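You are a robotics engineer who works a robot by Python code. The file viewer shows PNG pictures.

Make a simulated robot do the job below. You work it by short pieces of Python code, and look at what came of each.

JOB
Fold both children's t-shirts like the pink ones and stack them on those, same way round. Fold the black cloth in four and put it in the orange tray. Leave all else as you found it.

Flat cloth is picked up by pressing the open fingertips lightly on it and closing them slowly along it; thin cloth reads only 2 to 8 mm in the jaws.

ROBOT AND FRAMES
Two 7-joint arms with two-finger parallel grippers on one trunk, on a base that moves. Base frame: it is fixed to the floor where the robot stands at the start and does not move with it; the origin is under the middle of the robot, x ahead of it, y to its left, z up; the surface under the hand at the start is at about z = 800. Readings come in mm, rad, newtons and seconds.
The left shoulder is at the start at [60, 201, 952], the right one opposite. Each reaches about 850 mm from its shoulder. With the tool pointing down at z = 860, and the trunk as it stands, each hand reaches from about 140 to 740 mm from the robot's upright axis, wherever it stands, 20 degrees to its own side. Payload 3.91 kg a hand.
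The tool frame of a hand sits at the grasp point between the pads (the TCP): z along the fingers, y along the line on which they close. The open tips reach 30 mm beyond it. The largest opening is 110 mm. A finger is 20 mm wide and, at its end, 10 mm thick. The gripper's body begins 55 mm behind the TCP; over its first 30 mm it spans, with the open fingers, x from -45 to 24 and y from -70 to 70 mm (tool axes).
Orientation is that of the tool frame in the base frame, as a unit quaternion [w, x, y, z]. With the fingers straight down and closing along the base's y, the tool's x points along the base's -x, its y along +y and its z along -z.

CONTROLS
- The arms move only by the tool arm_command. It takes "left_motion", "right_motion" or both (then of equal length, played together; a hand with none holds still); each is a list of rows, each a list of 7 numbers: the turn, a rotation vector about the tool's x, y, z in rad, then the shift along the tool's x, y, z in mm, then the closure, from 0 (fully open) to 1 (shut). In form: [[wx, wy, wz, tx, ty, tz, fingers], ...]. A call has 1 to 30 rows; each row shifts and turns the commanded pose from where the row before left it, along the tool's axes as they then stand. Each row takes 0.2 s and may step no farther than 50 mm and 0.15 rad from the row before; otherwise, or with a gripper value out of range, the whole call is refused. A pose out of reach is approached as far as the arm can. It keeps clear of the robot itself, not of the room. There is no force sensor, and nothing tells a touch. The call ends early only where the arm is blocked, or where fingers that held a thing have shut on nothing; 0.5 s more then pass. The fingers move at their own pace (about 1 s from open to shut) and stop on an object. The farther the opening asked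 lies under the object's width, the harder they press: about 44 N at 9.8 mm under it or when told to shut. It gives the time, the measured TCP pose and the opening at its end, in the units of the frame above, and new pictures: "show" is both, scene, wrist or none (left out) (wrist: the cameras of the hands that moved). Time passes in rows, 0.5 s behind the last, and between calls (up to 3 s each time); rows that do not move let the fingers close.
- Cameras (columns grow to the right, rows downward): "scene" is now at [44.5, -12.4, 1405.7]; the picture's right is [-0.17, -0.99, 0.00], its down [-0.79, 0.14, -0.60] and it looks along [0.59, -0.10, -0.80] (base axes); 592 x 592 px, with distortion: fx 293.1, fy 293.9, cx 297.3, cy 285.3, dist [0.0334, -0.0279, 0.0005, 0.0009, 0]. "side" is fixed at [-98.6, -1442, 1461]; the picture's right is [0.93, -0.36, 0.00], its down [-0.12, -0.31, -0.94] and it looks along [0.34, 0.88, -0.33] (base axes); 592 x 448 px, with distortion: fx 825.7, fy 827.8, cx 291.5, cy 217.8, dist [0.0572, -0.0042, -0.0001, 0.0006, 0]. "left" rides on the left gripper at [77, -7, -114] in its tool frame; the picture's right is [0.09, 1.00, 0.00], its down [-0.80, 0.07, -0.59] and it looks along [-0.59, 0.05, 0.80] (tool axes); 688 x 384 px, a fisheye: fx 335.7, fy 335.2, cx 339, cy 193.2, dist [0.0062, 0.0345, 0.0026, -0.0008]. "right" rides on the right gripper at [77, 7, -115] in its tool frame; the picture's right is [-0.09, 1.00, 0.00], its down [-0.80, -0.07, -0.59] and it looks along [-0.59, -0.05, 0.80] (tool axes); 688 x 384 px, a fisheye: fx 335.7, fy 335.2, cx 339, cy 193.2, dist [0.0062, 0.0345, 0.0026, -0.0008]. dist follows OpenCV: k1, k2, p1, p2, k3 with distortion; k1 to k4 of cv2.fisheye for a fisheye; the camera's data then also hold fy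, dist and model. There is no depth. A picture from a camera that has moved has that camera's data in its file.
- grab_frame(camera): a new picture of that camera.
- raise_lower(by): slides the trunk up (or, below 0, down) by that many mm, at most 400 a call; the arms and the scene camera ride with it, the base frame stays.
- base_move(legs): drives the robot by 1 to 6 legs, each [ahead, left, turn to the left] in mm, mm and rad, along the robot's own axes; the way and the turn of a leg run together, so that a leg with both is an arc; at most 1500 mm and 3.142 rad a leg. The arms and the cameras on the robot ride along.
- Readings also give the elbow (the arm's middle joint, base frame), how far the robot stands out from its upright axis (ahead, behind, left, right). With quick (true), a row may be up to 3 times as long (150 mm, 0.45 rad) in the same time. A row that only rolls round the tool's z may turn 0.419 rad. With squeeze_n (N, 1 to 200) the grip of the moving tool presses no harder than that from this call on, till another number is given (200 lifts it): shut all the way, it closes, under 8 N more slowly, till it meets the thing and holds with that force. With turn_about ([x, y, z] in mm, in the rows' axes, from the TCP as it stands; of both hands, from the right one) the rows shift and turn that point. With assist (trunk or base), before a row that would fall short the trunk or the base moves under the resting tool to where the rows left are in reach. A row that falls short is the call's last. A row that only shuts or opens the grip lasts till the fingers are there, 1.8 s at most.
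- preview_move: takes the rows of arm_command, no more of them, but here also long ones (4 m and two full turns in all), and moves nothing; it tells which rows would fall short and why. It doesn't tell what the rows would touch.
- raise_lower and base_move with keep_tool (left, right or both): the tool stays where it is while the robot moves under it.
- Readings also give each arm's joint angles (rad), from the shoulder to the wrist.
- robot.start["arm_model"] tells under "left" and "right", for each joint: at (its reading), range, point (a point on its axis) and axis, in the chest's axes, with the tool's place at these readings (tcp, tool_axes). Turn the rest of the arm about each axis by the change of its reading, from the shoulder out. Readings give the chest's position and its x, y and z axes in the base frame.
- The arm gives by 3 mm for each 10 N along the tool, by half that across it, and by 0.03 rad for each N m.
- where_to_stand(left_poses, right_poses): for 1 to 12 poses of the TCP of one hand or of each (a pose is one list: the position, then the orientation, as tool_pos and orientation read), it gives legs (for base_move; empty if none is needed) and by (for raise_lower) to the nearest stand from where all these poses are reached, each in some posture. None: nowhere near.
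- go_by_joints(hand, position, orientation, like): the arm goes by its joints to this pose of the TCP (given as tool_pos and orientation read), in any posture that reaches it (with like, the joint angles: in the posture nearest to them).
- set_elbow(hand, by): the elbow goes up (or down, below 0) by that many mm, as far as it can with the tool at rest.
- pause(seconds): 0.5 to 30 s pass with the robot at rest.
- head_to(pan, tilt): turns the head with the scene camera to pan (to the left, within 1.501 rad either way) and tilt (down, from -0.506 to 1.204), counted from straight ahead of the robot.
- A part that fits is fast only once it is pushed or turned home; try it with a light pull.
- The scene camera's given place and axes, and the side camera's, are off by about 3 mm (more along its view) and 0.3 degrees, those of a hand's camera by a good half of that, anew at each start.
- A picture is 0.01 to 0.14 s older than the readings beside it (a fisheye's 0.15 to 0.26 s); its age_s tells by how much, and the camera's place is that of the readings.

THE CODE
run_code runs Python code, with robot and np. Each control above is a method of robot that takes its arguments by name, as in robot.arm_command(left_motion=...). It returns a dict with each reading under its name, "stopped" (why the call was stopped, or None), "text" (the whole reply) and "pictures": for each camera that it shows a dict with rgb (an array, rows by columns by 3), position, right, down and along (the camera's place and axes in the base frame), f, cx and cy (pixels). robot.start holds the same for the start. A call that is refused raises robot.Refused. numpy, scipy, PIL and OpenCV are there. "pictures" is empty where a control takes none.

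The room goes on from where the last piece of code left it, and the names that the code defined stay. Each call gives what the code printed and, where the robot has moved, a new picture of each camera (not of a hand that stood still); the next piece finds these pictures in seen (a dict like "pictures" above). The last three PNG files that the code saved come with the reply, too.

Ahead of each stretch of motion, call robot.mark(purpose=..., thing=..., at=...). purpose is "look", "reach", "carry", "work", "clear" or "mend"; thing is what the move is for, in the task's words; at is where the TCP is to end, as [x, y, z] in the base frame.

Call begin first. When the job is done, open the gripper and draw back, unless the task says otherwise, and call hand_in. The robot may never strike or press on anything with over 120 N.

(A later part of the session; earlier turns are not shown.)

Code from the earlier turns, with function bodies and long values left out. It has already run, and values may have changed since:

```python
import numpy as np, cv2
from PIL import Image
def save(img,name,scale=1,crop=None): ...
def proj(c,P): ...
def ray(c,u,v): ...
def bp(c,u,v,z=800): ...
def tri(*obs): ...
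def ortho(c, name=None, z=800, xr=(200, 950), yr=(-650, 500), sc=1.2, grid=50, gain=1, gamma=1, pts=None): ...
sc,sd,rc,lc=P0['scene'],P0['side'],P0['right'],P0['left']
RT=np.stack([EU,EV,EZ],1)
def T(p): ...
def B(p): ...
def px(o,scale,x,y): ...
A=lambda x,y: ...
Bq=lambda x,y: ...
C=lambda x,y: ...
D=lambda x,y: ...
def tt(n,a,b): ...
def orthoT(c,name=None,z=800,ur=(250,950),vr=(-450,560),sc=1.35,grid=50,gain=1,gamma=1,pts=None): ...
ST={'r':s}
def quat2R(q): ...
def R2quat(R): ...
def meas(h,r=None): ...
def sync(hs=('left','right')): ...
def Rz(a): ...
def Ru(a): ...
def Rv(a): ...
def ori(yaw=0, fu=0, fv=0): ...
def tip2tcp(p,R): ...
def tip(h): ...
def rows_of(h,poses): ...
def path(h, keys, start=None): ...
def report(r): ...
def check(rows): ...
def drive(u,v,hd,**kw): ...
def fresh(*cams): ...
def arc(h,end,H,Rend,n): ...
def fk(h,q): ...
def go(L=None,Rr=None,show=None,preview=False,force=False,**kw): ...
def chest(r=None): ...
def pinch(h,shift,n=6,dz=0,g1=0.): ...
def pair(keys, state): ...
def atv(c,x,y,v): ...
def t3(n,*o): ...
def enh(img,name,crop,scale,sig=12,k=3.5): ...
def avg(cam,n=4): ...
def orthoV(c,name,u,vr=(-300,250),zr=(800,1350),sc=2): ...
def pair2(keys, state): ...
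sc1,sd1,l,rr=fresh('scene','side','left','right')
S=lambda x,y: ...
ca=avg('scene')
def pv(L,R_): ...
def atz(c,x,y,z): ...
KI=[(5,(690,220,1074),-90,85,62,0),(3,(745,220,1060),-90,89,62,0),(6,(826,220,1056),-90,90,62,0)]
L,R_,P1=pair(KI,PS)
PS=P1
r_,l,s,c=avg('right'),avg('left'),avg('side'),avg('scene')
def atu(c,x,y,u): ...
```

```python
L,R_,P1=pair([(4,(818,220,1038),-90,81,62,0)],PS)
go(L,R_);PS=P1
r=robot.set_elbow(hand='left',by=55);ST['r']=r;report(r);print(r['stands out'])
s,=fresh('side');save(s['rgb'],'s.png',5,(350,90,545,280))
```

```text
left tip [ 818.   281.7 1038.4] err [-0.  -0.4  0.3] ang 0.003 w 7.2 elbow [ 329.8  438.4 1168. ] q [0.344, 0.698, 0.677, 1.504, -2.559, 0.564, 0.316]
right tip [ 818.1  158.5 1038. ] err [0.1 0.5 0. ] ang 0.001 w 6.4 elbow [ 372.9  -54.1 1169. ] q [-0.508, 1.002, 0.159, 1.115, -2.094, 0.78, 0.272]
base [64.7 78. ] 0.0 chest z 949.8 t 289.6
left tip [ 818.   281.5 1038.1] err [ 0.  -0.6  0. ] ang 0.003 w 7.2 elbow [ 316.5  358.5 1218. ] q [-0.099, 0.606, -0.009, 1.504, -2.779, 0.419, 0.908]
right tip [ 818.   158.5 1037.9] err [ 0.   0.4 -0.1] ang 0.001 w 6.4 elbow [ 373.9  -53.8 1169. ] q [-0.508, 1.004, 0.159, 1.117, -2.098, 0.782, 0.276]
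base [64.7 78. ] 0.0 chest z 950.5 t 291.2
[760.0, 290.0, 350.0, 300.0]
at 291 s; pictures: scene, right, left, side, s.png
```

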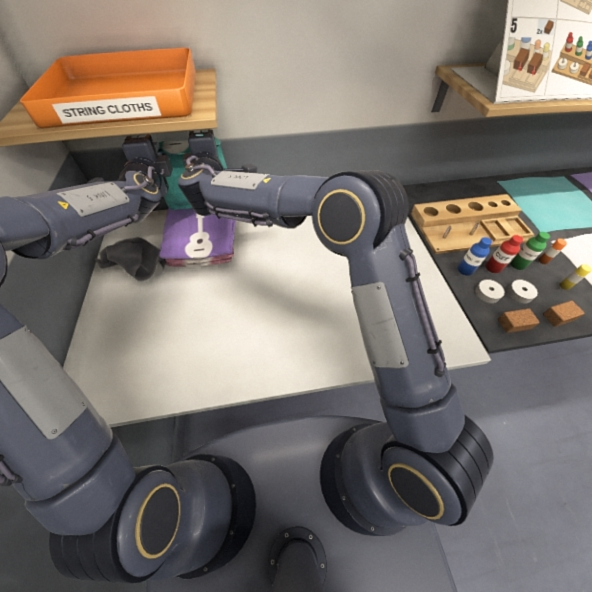

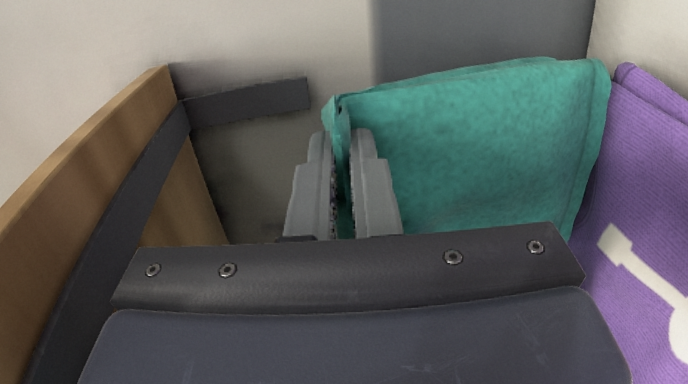

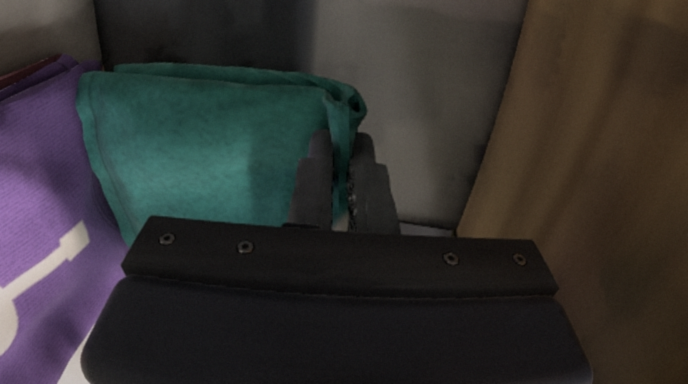

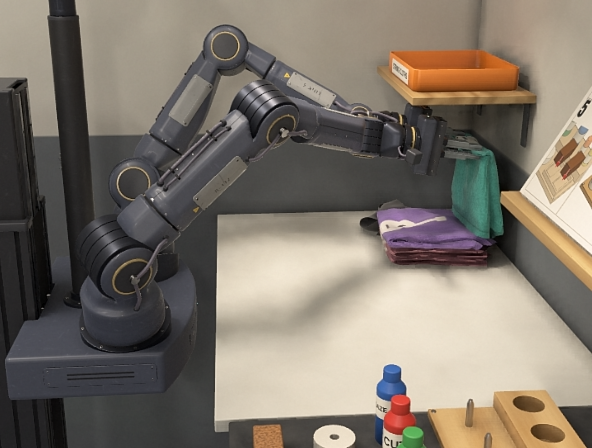

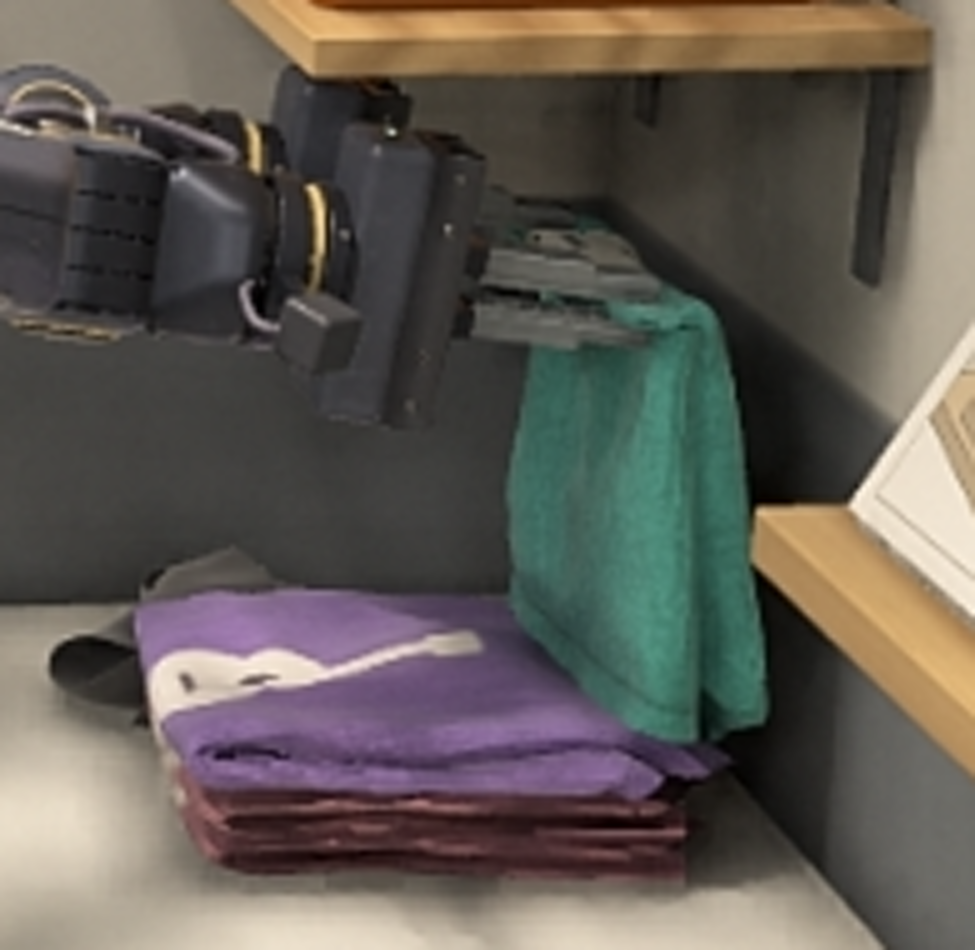

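```python
L,R_,P1=pair([(3,(811,220,1015),-90,79,62,0),(3,(785,220,997),-90,75,62,0),(4,(741,220,959),-90,66,62,0)],PS)
go(L,R_);PS=P1
s,=fresh('side');save(s['rgb'],'s.png',5,(350,110,545,280))
```

```text
left tip [741.3 282.  958.6] err [ 0.3 -0.  -0.5] ang 0.005 w 7.2 elbow [ 283.3  351.  1240. ] q [-0.209, 0.497, -0.159, 1.768, -2.567, 0.328, 0.801]
right tip [740.9 158.1 958.9] err [-0.2  0.  -0.2] ang 0.007 w 6.4 elbow [ 356.8  -70.3 1190. ] q [-0.515, 0.909, 0.208, 1.396, -1.888, 0.845, 0.241]
base [64.7 78. ] 0.0 chest z 949.6 t 294.4
at 295 s; pictures: scene, right, left, side, s.png
```

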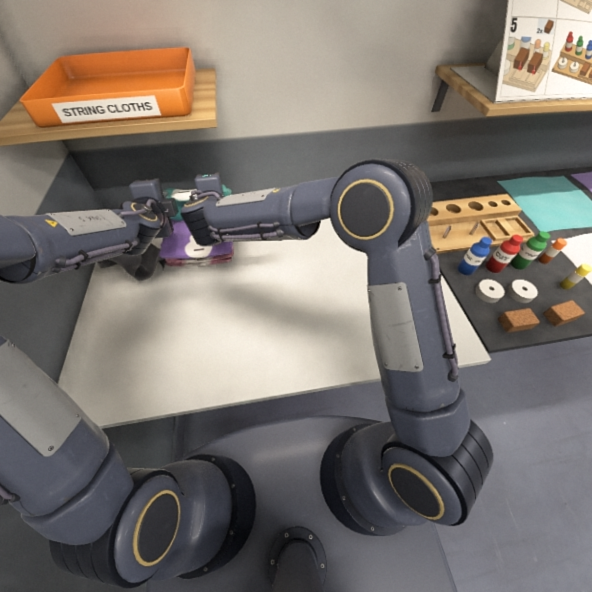

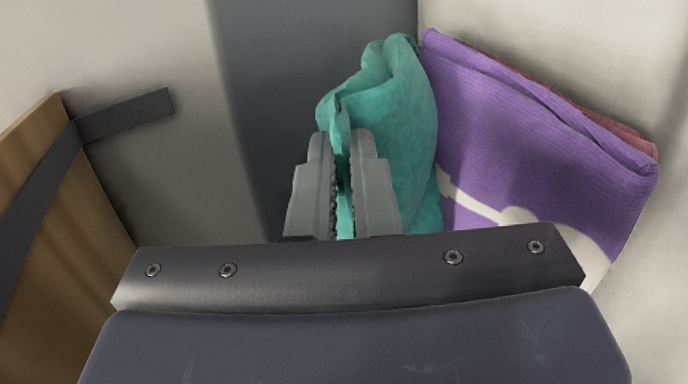

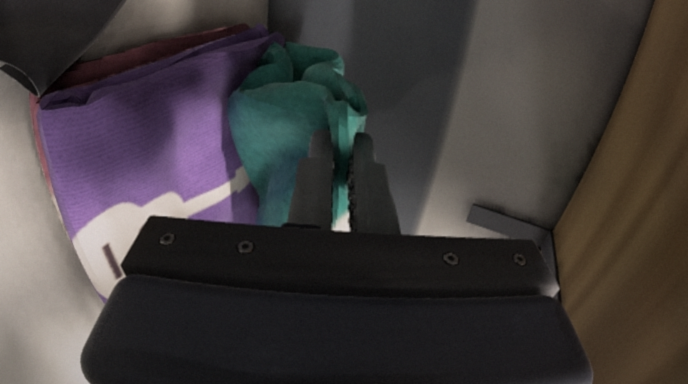

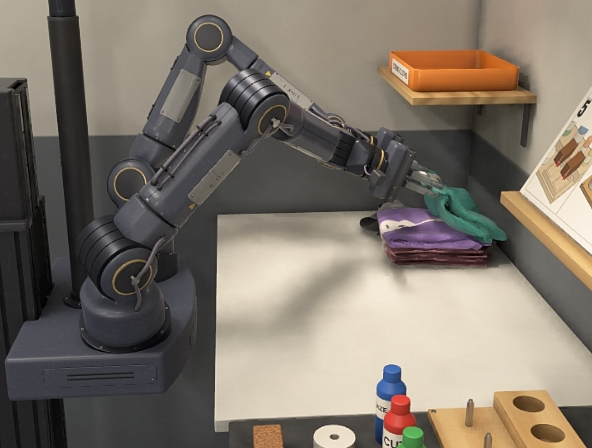

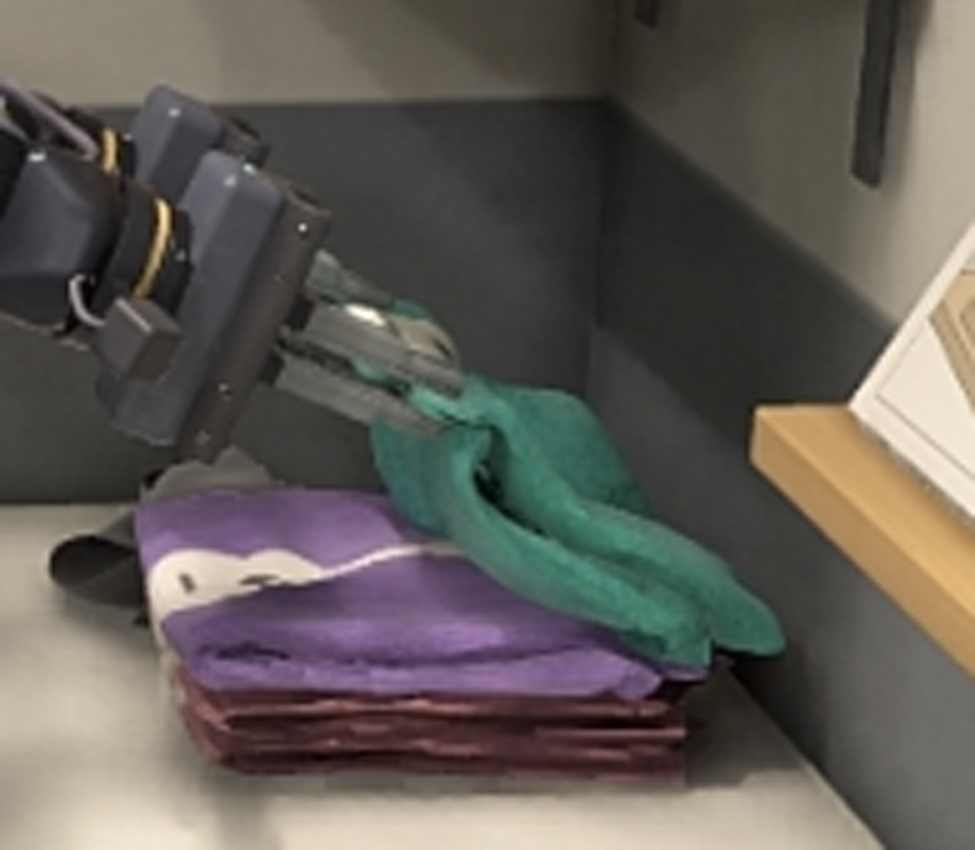

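```python
L,R_,P1=pair([(4,(700,220,936),-90,60,62,0),(4,(673,220,902),-90,54,62,0),(2,(668,220,888),-90,52,62,0)],PS)
go(L,R_);PS=P1
s,c,l,r_=avg('side'),avg('scene'),avg('left'),avg('right');save(s['rgb'],'s.png',6,(350,160,520,280))
```

```text
left tip [668.2 281.3 888.3] err [ 0.2 -0.7  0.3] ang 0.002 w 7.2 elbow [ 265.   335.2 1253. ] q [-0.36, 0.459, -0.347, 1.951, -2.344, 0.222, 0.66]
right tip [668.1 157.6 888.8] err [ 0.1 -0.5  0.7] ang 0.005 w 6.4 elbow [ 354.2  -79.3 1195. ] q [-0.494, 0.881, 0.283, 1.574, -1.7, 0.88, 0.209]
base [64.7 78. ] 0.0 chest z 950.3 t 300.4
at 303 s; pictures: scene, right, left, side, s.png
```

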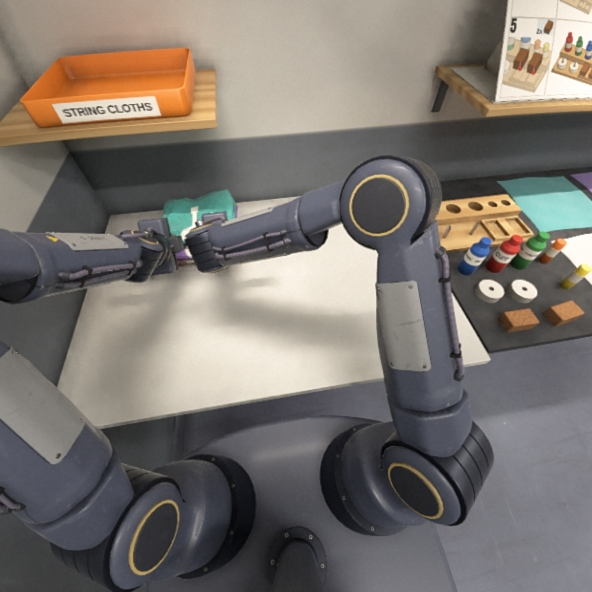

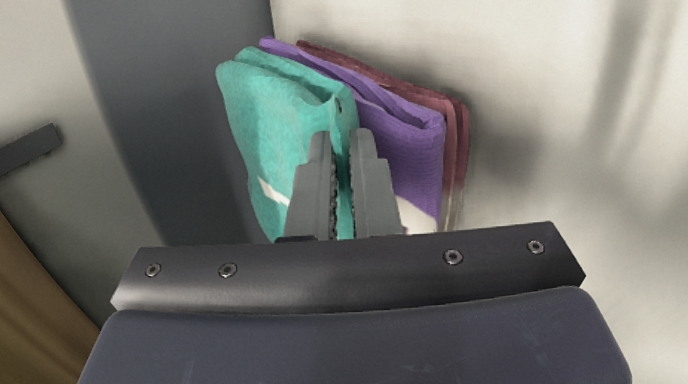

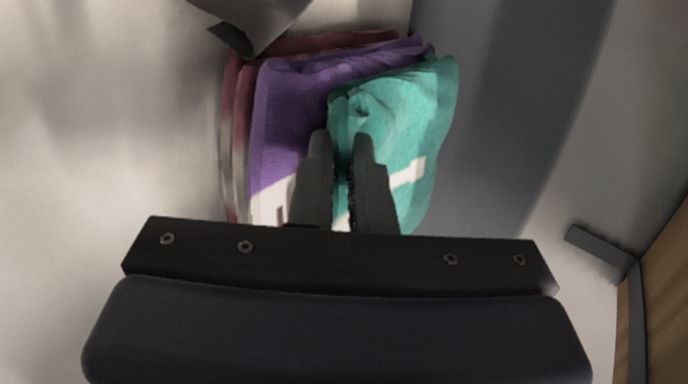

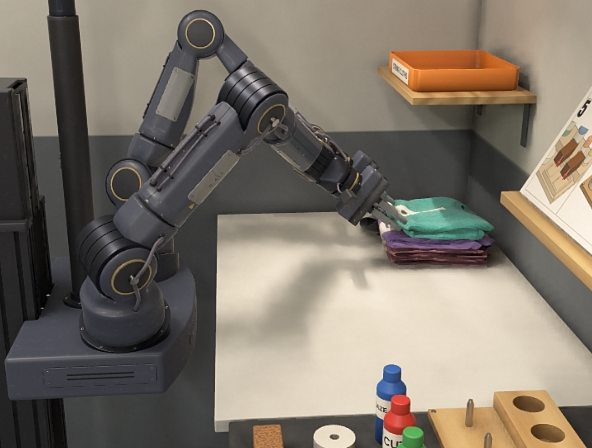

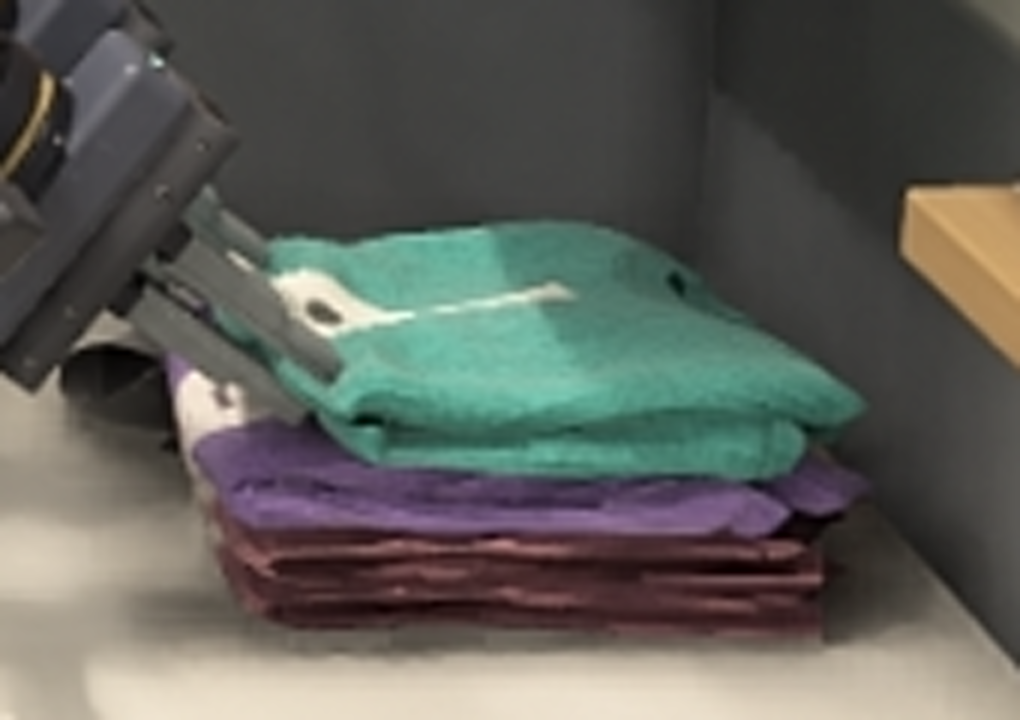

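```python
save((255*(l['rgb']/255.)**0.6).astype(np.uint8),'l.png',4,(210,10,480,240))
save(r_['rgb'],'r.png',4,(200,20,490,250))
```

```text
at 303 s; pictures: l.png, r.png
```

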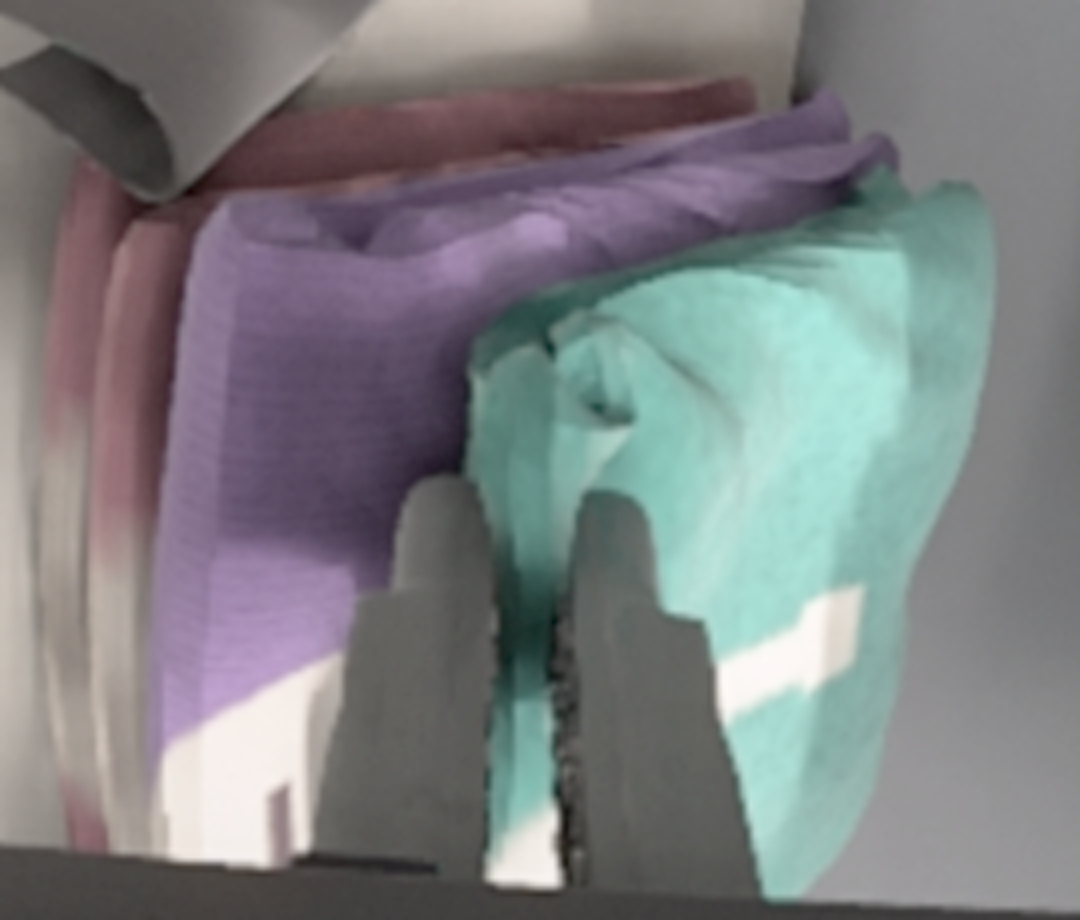

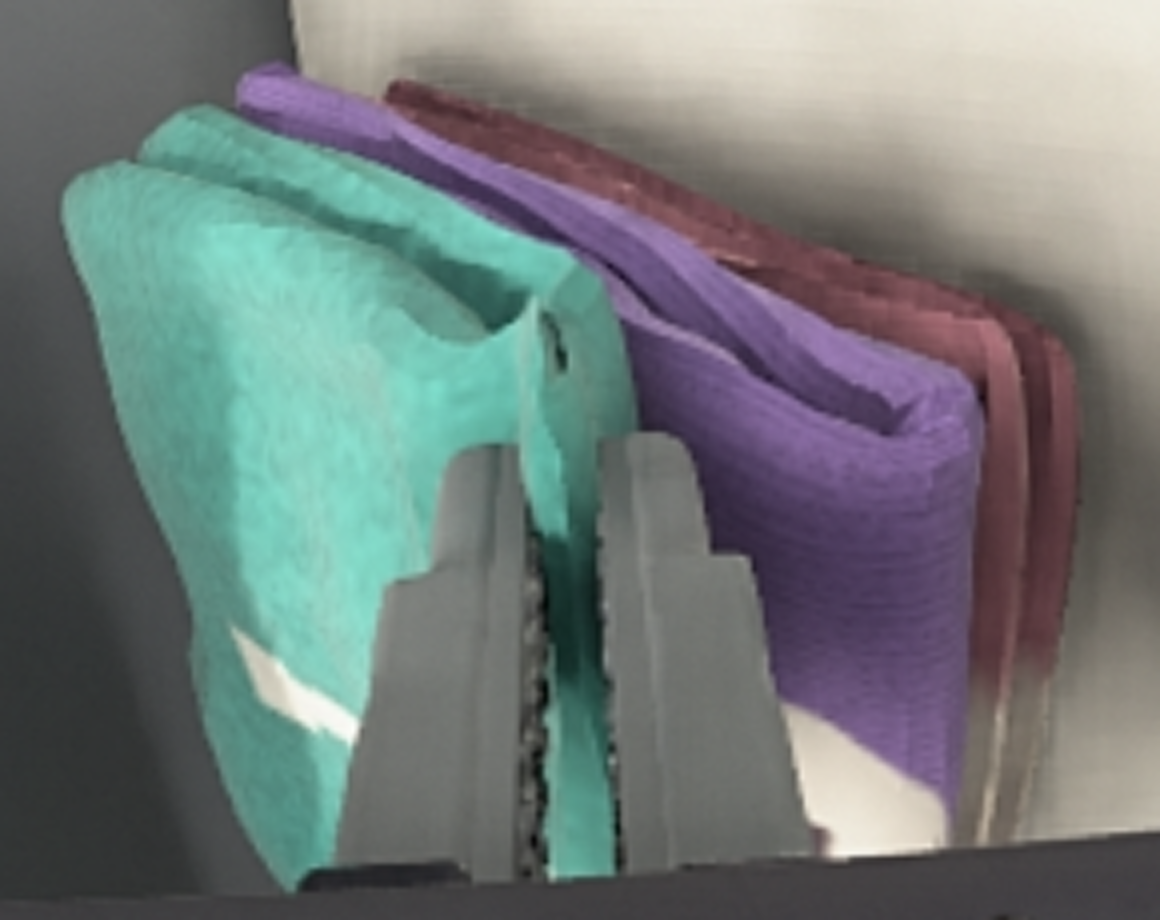

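```python
robot.mark(purpose="clear",thing="green t-shirt",at=B([560,220,975]).tolist())
L,R_,P1=pair([(2,(665,220,881),-90,52,62,0),(3,(664,220,882),-90,52,62,26),(4,(622,220,908),-90,54,62,26),(4,(580,220,945),-90,50,66,30)],PS)
go(L,R_);PS=P1
s,c,l,r_=avg('side'),avg('scene'),avg('left'),avg('right');save(s['rgb'],'s.png',6,(350,160,520,280))
```

```text
left tip [579.6 285.7 944.1] err [-0.4 -0.3 -1. ] ang 0.003 w 30.0 elbow [ 157.3  372.7 1274. ] q [-0.66, 0.12, -0.527, 2.155, -1.527, 0.291, -0.18]
right tip [579.9 153.5 945. ] err [-0.1 -0.4 -0.1] ang 0.003 w 29.6 elbow [ 298.4 -106.  1240. ] q [-0.581, 0.665, 0.361, 1.761, -1.511, 1.005, 0.182]
base [64.7 78. ] 0.0 chest z 950.3 t 312.0
at 312 s; pictures: scene, right, left, side, s.png
```

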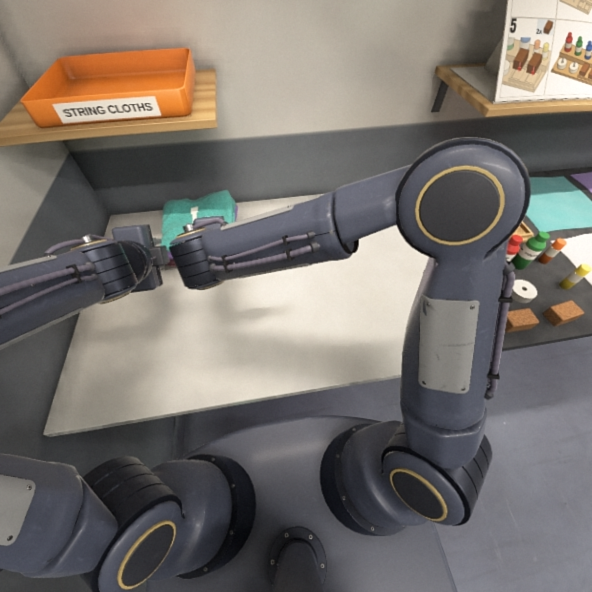

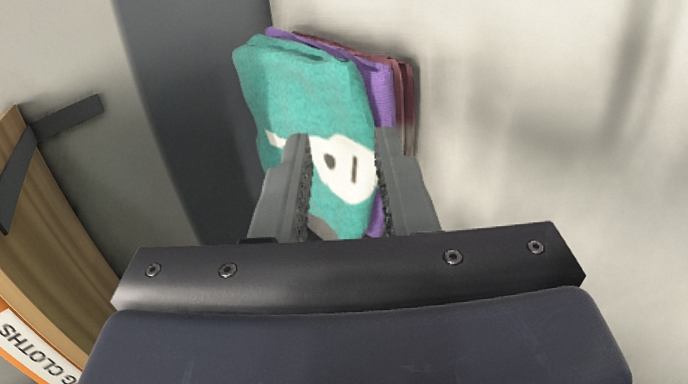

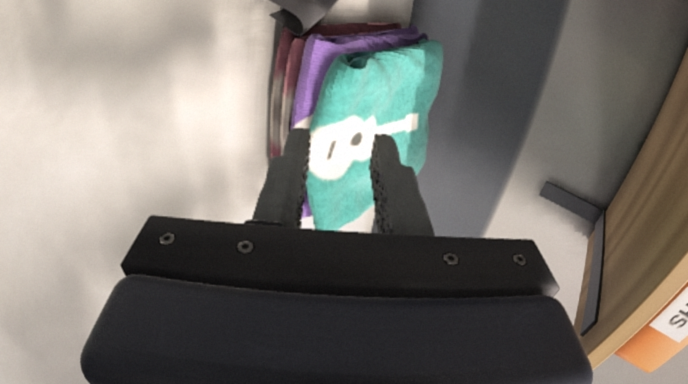

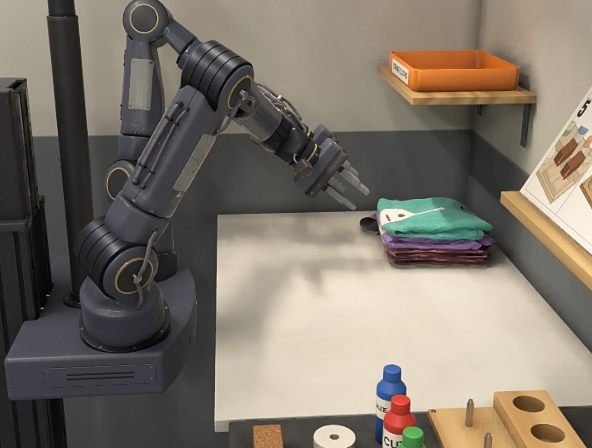

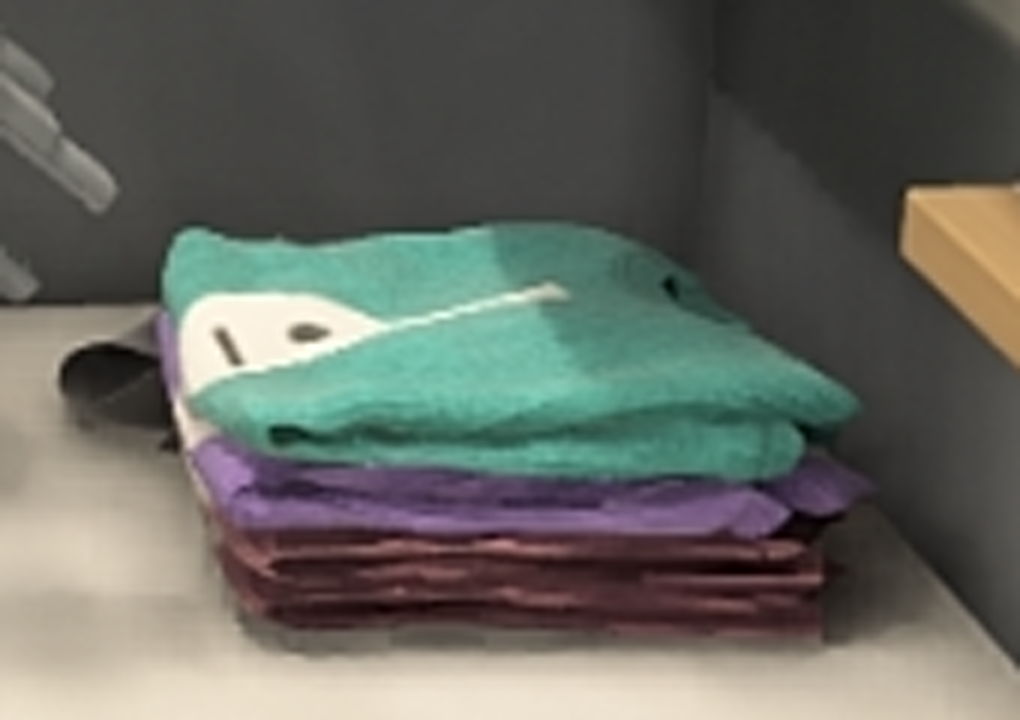

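```python
save((255*(l['rgb']/255.)**0.6).astype(np.uint8),'l.png',8,(240,0,360,60))
save((255*(s['rgb']/255.)**0.6).astype(np.uint8),'s.png',16,(352,200,402,245))
t3('corner',(l,270,16),(s,377.3,234.6))
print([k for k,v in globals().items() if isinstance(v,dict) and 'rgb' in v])
```

```text
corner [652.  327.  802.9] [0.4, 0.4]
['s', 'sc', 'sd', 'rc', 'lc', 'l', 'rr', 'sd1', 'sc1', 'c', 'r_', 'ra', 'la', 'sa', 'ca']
at 312 s; pictures: l.png, s.png
```

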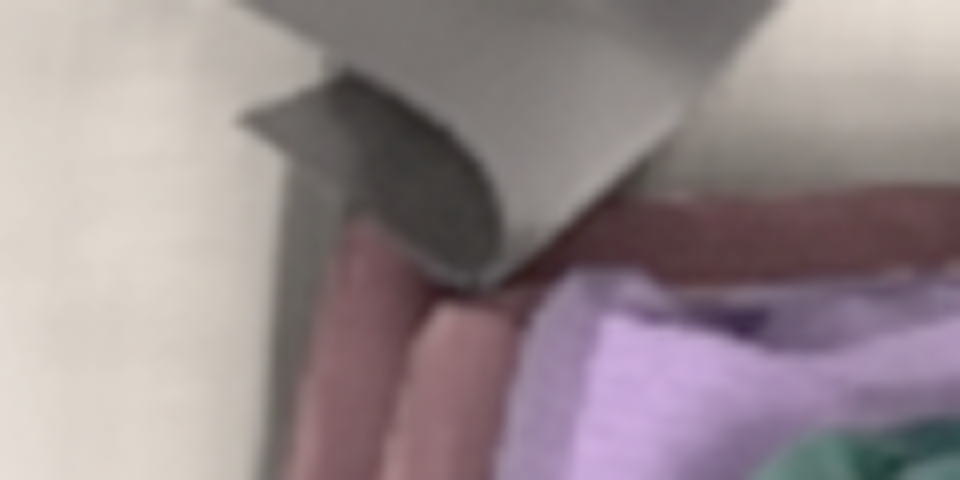

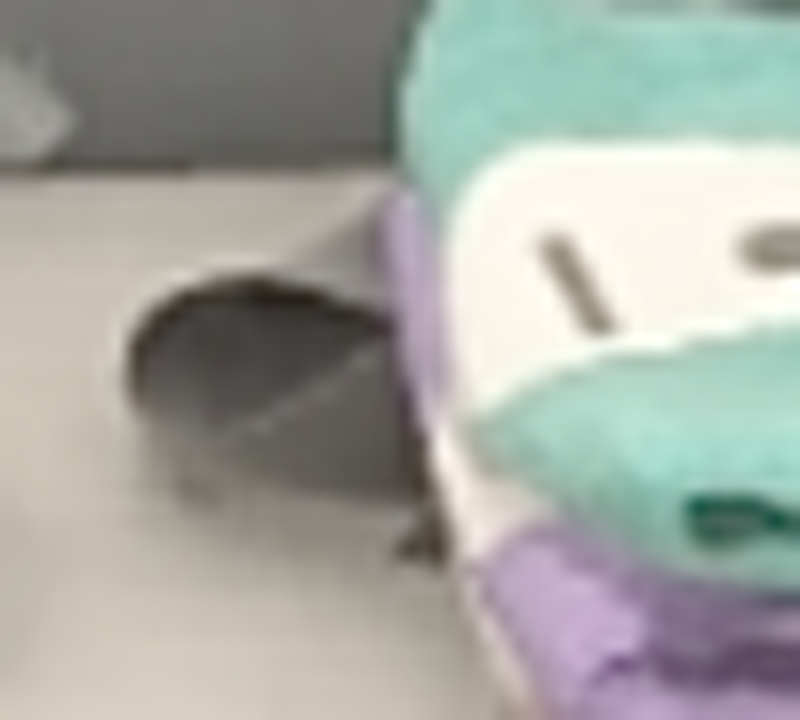

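```python
robot.mark(purpose="reach",thing="black cloth",at=B([575,360,950]).tolist())
L=path('left',[(13,(588,358,922),ori(0,20,6),36)])
R_=path('right',[(13,(470,-50,945),ori(90,12,0),34)])
go(L,R_);print(ST['r']['stands out'])
s,c,l=avg('side'),avg('scene'),avg('left')
gam=lambda im,g=0.6:(255*(im/255.)**g).astype(np.uint8)
save(gam(l['rgb']),'l.png',3,(150,0,560,260))
```

```text
left tip [588.4 357.4 921.1] err [ 0.4 -0.7 -0.9] ang 0.004 w 36.0 elbow [ 220.7  344.2 1268. ] q [-0.478, 0.325, -0.548, 1.7, -0.358, 0.81, 0.108]
right tip [469.7 -50.9 945.5] err [-0.4 -0.8  0.5] ang 0.003 w 32.4 elbow [ 181.7 -234.6 1263. ] q [-0.026, 0.171, 0.483, 1.904, -0.546, 1.122, -0.859]
base [64.7 78. ] 0.0 chest z 949.7 t 315.1
[540.0, 290.0, 330.0, 390.0]
at 315 s; pictures: scene, right, left, side, l.png
```

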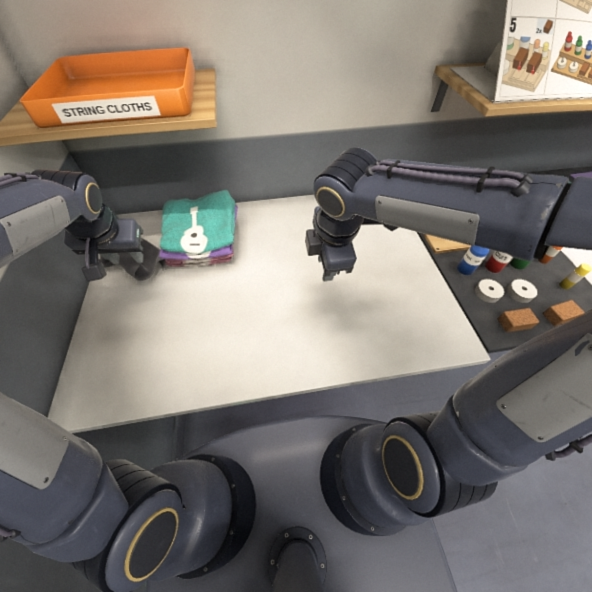

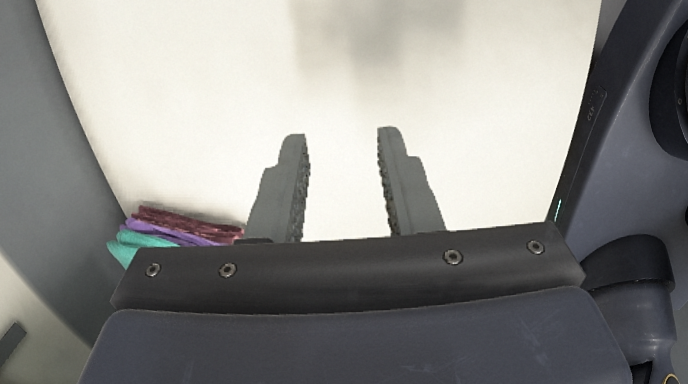

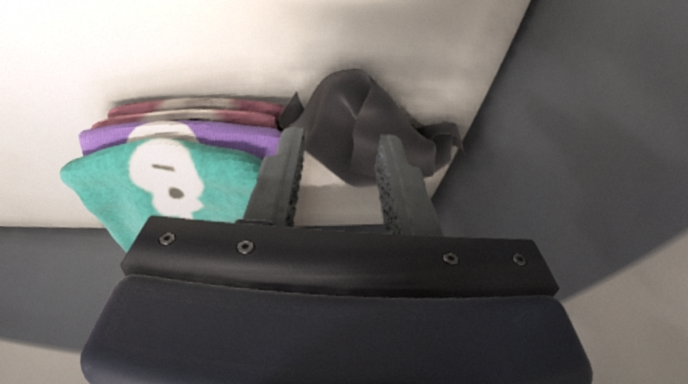

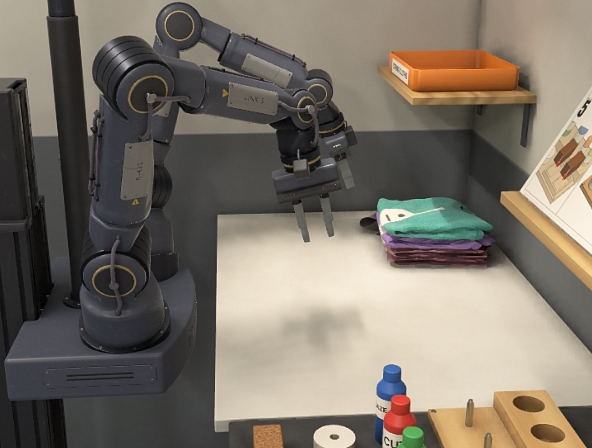

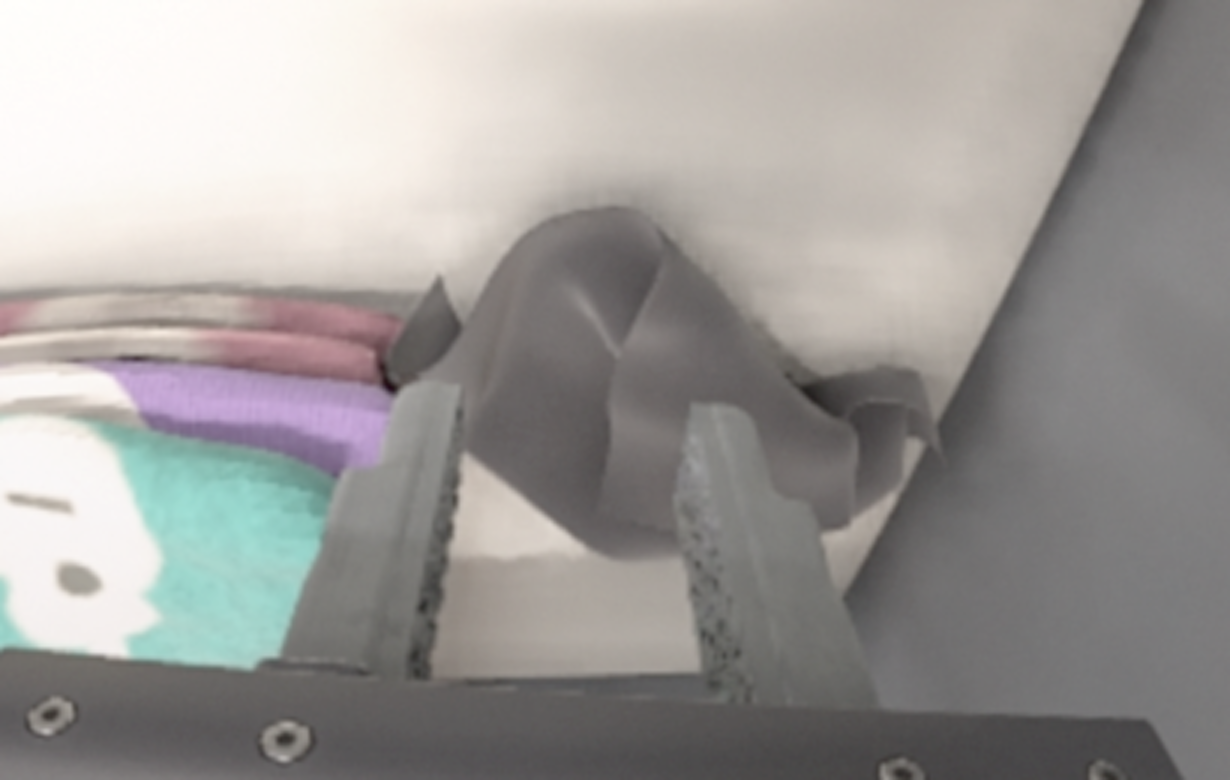

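```python
def stretch(img,name,crop,scale,lo=None,hi=None):
    g=img[crop[1]:crop[3],crop[0]:crop[2]].astype(float).mean(2)
    lo=np.percentile(g,1) if lo is None else lo; hi=hi if hi is not None else lo+70
    g=np.clip((g-lo)/(hi-lo),0,1)*255
    Image.fromarray(cv2.resize(g.astype(np.uint8),None,fx=scale,fy=scale,interpolation=cv2.INTER_CUBIC)).save(name)
stretch(l['rgb'],'l.png',(270,55,480,200),6,40,115)
for k in('sc','sc1','ca'): print(k,T(globals()[k]['position']))
stretch(sc['rgb'],'c0.png',(40,220,160,310),9,25,100)
stretch(sc1['rgb'],'c1.png',(40,220,160,310),9,25,100)
```

```text
sc [4.6200e+01 5.0000e-01 1.4057e+03]
sc1 [ 109.9  -33.2 1405.3]
ca [ 111.7  -32.9 1404.9]
at 315 s; pictures: l.png, c0.png, c1.png
```

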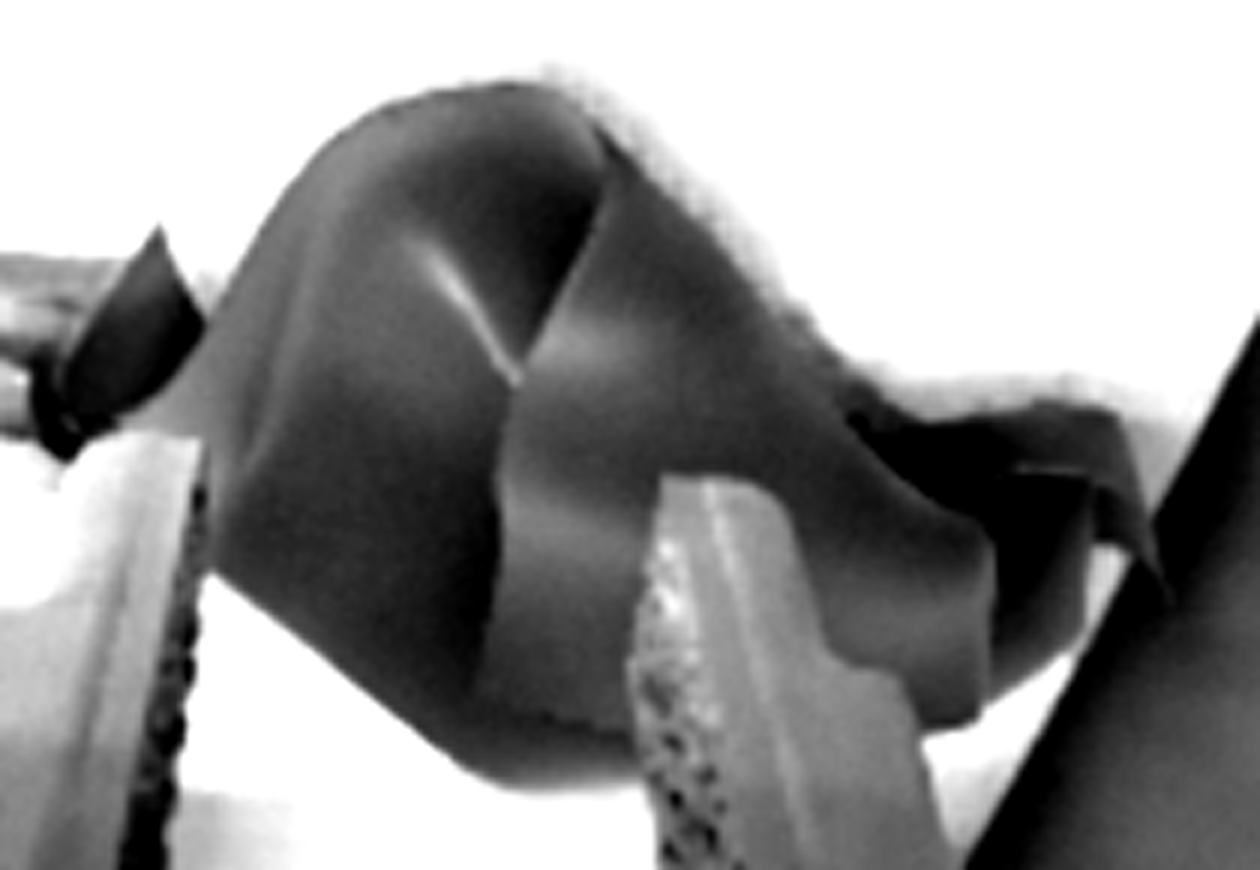

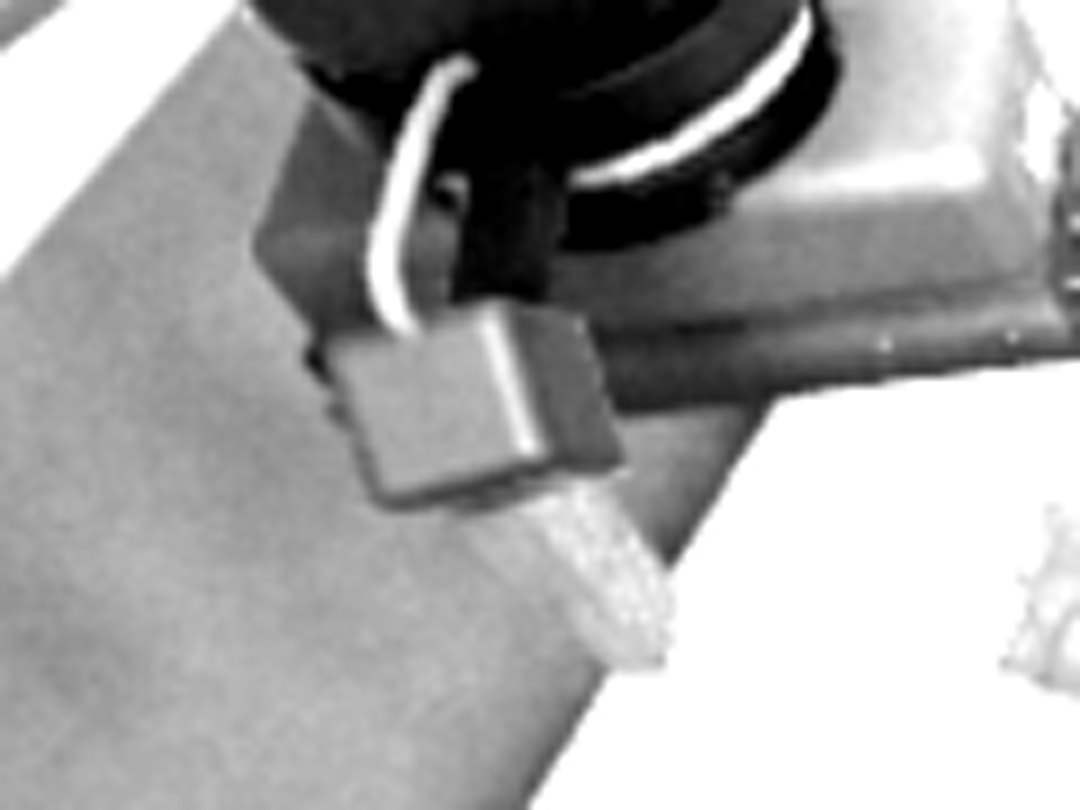

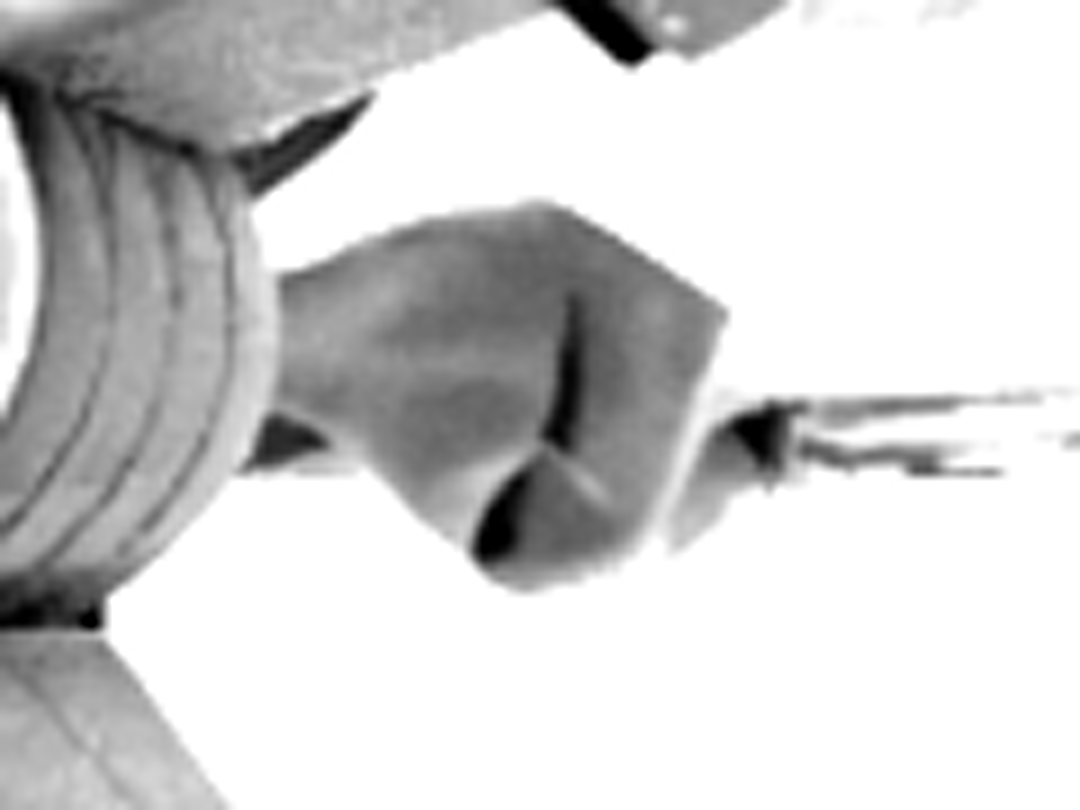

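```python
Lp=lambda x,y:(l,270+x/6,55+y/6); Cp=lambda x,y:(sc1,40+x/9,220+y/9)
t3('B',Lp(478,700),Cp(572,290))
t3('kink',Lp(518,380),Cp(548,445))
t3('edge low',Lp(600,130),Cp(478,555))
t3('crease end',Lp(425,250),Cp(603,500))
t3('A',Lp(160,228),Cp(670,552),(s,377.3,234.6))
t3('back',Lp(520,788),Cp(545,200))
t3('right back',Lp(212,570),Cp(728,312))
t3('loop near',Lp(500,82),Cp(530,592),(s,360,223))
print(T(l['position']))
stretch(c['rgb'],'c.png',(110,225,190,290),12,25,100)
stretch(ca['rgb'],'c1.png',(60,225,140,300),12,25,100)
```

```text
B [736.3 386.9 823.7] [3.0, 3.0]
kink [685.8 390.5 804.9] [2.2, 2.2]
edge low [629.8 391.4 819. ] [5.7, 5.7]
crease end [664.9 373.9 799.8] [3.2, 3.2]
A [651.1 342.4 800.5] [8.4, 11.0, 4.7]
back [773.2 400.5 821.8] [1.3, 1.3]
right back [723.7 343.2 812. ] [2.5, 2.5]
loop near [621.2 378.1 814.2] [2.0, 3.3, 1.5]
[ 466.1  338.2 1029.1]
at 315 s; pictures: c.png, c1.png
```

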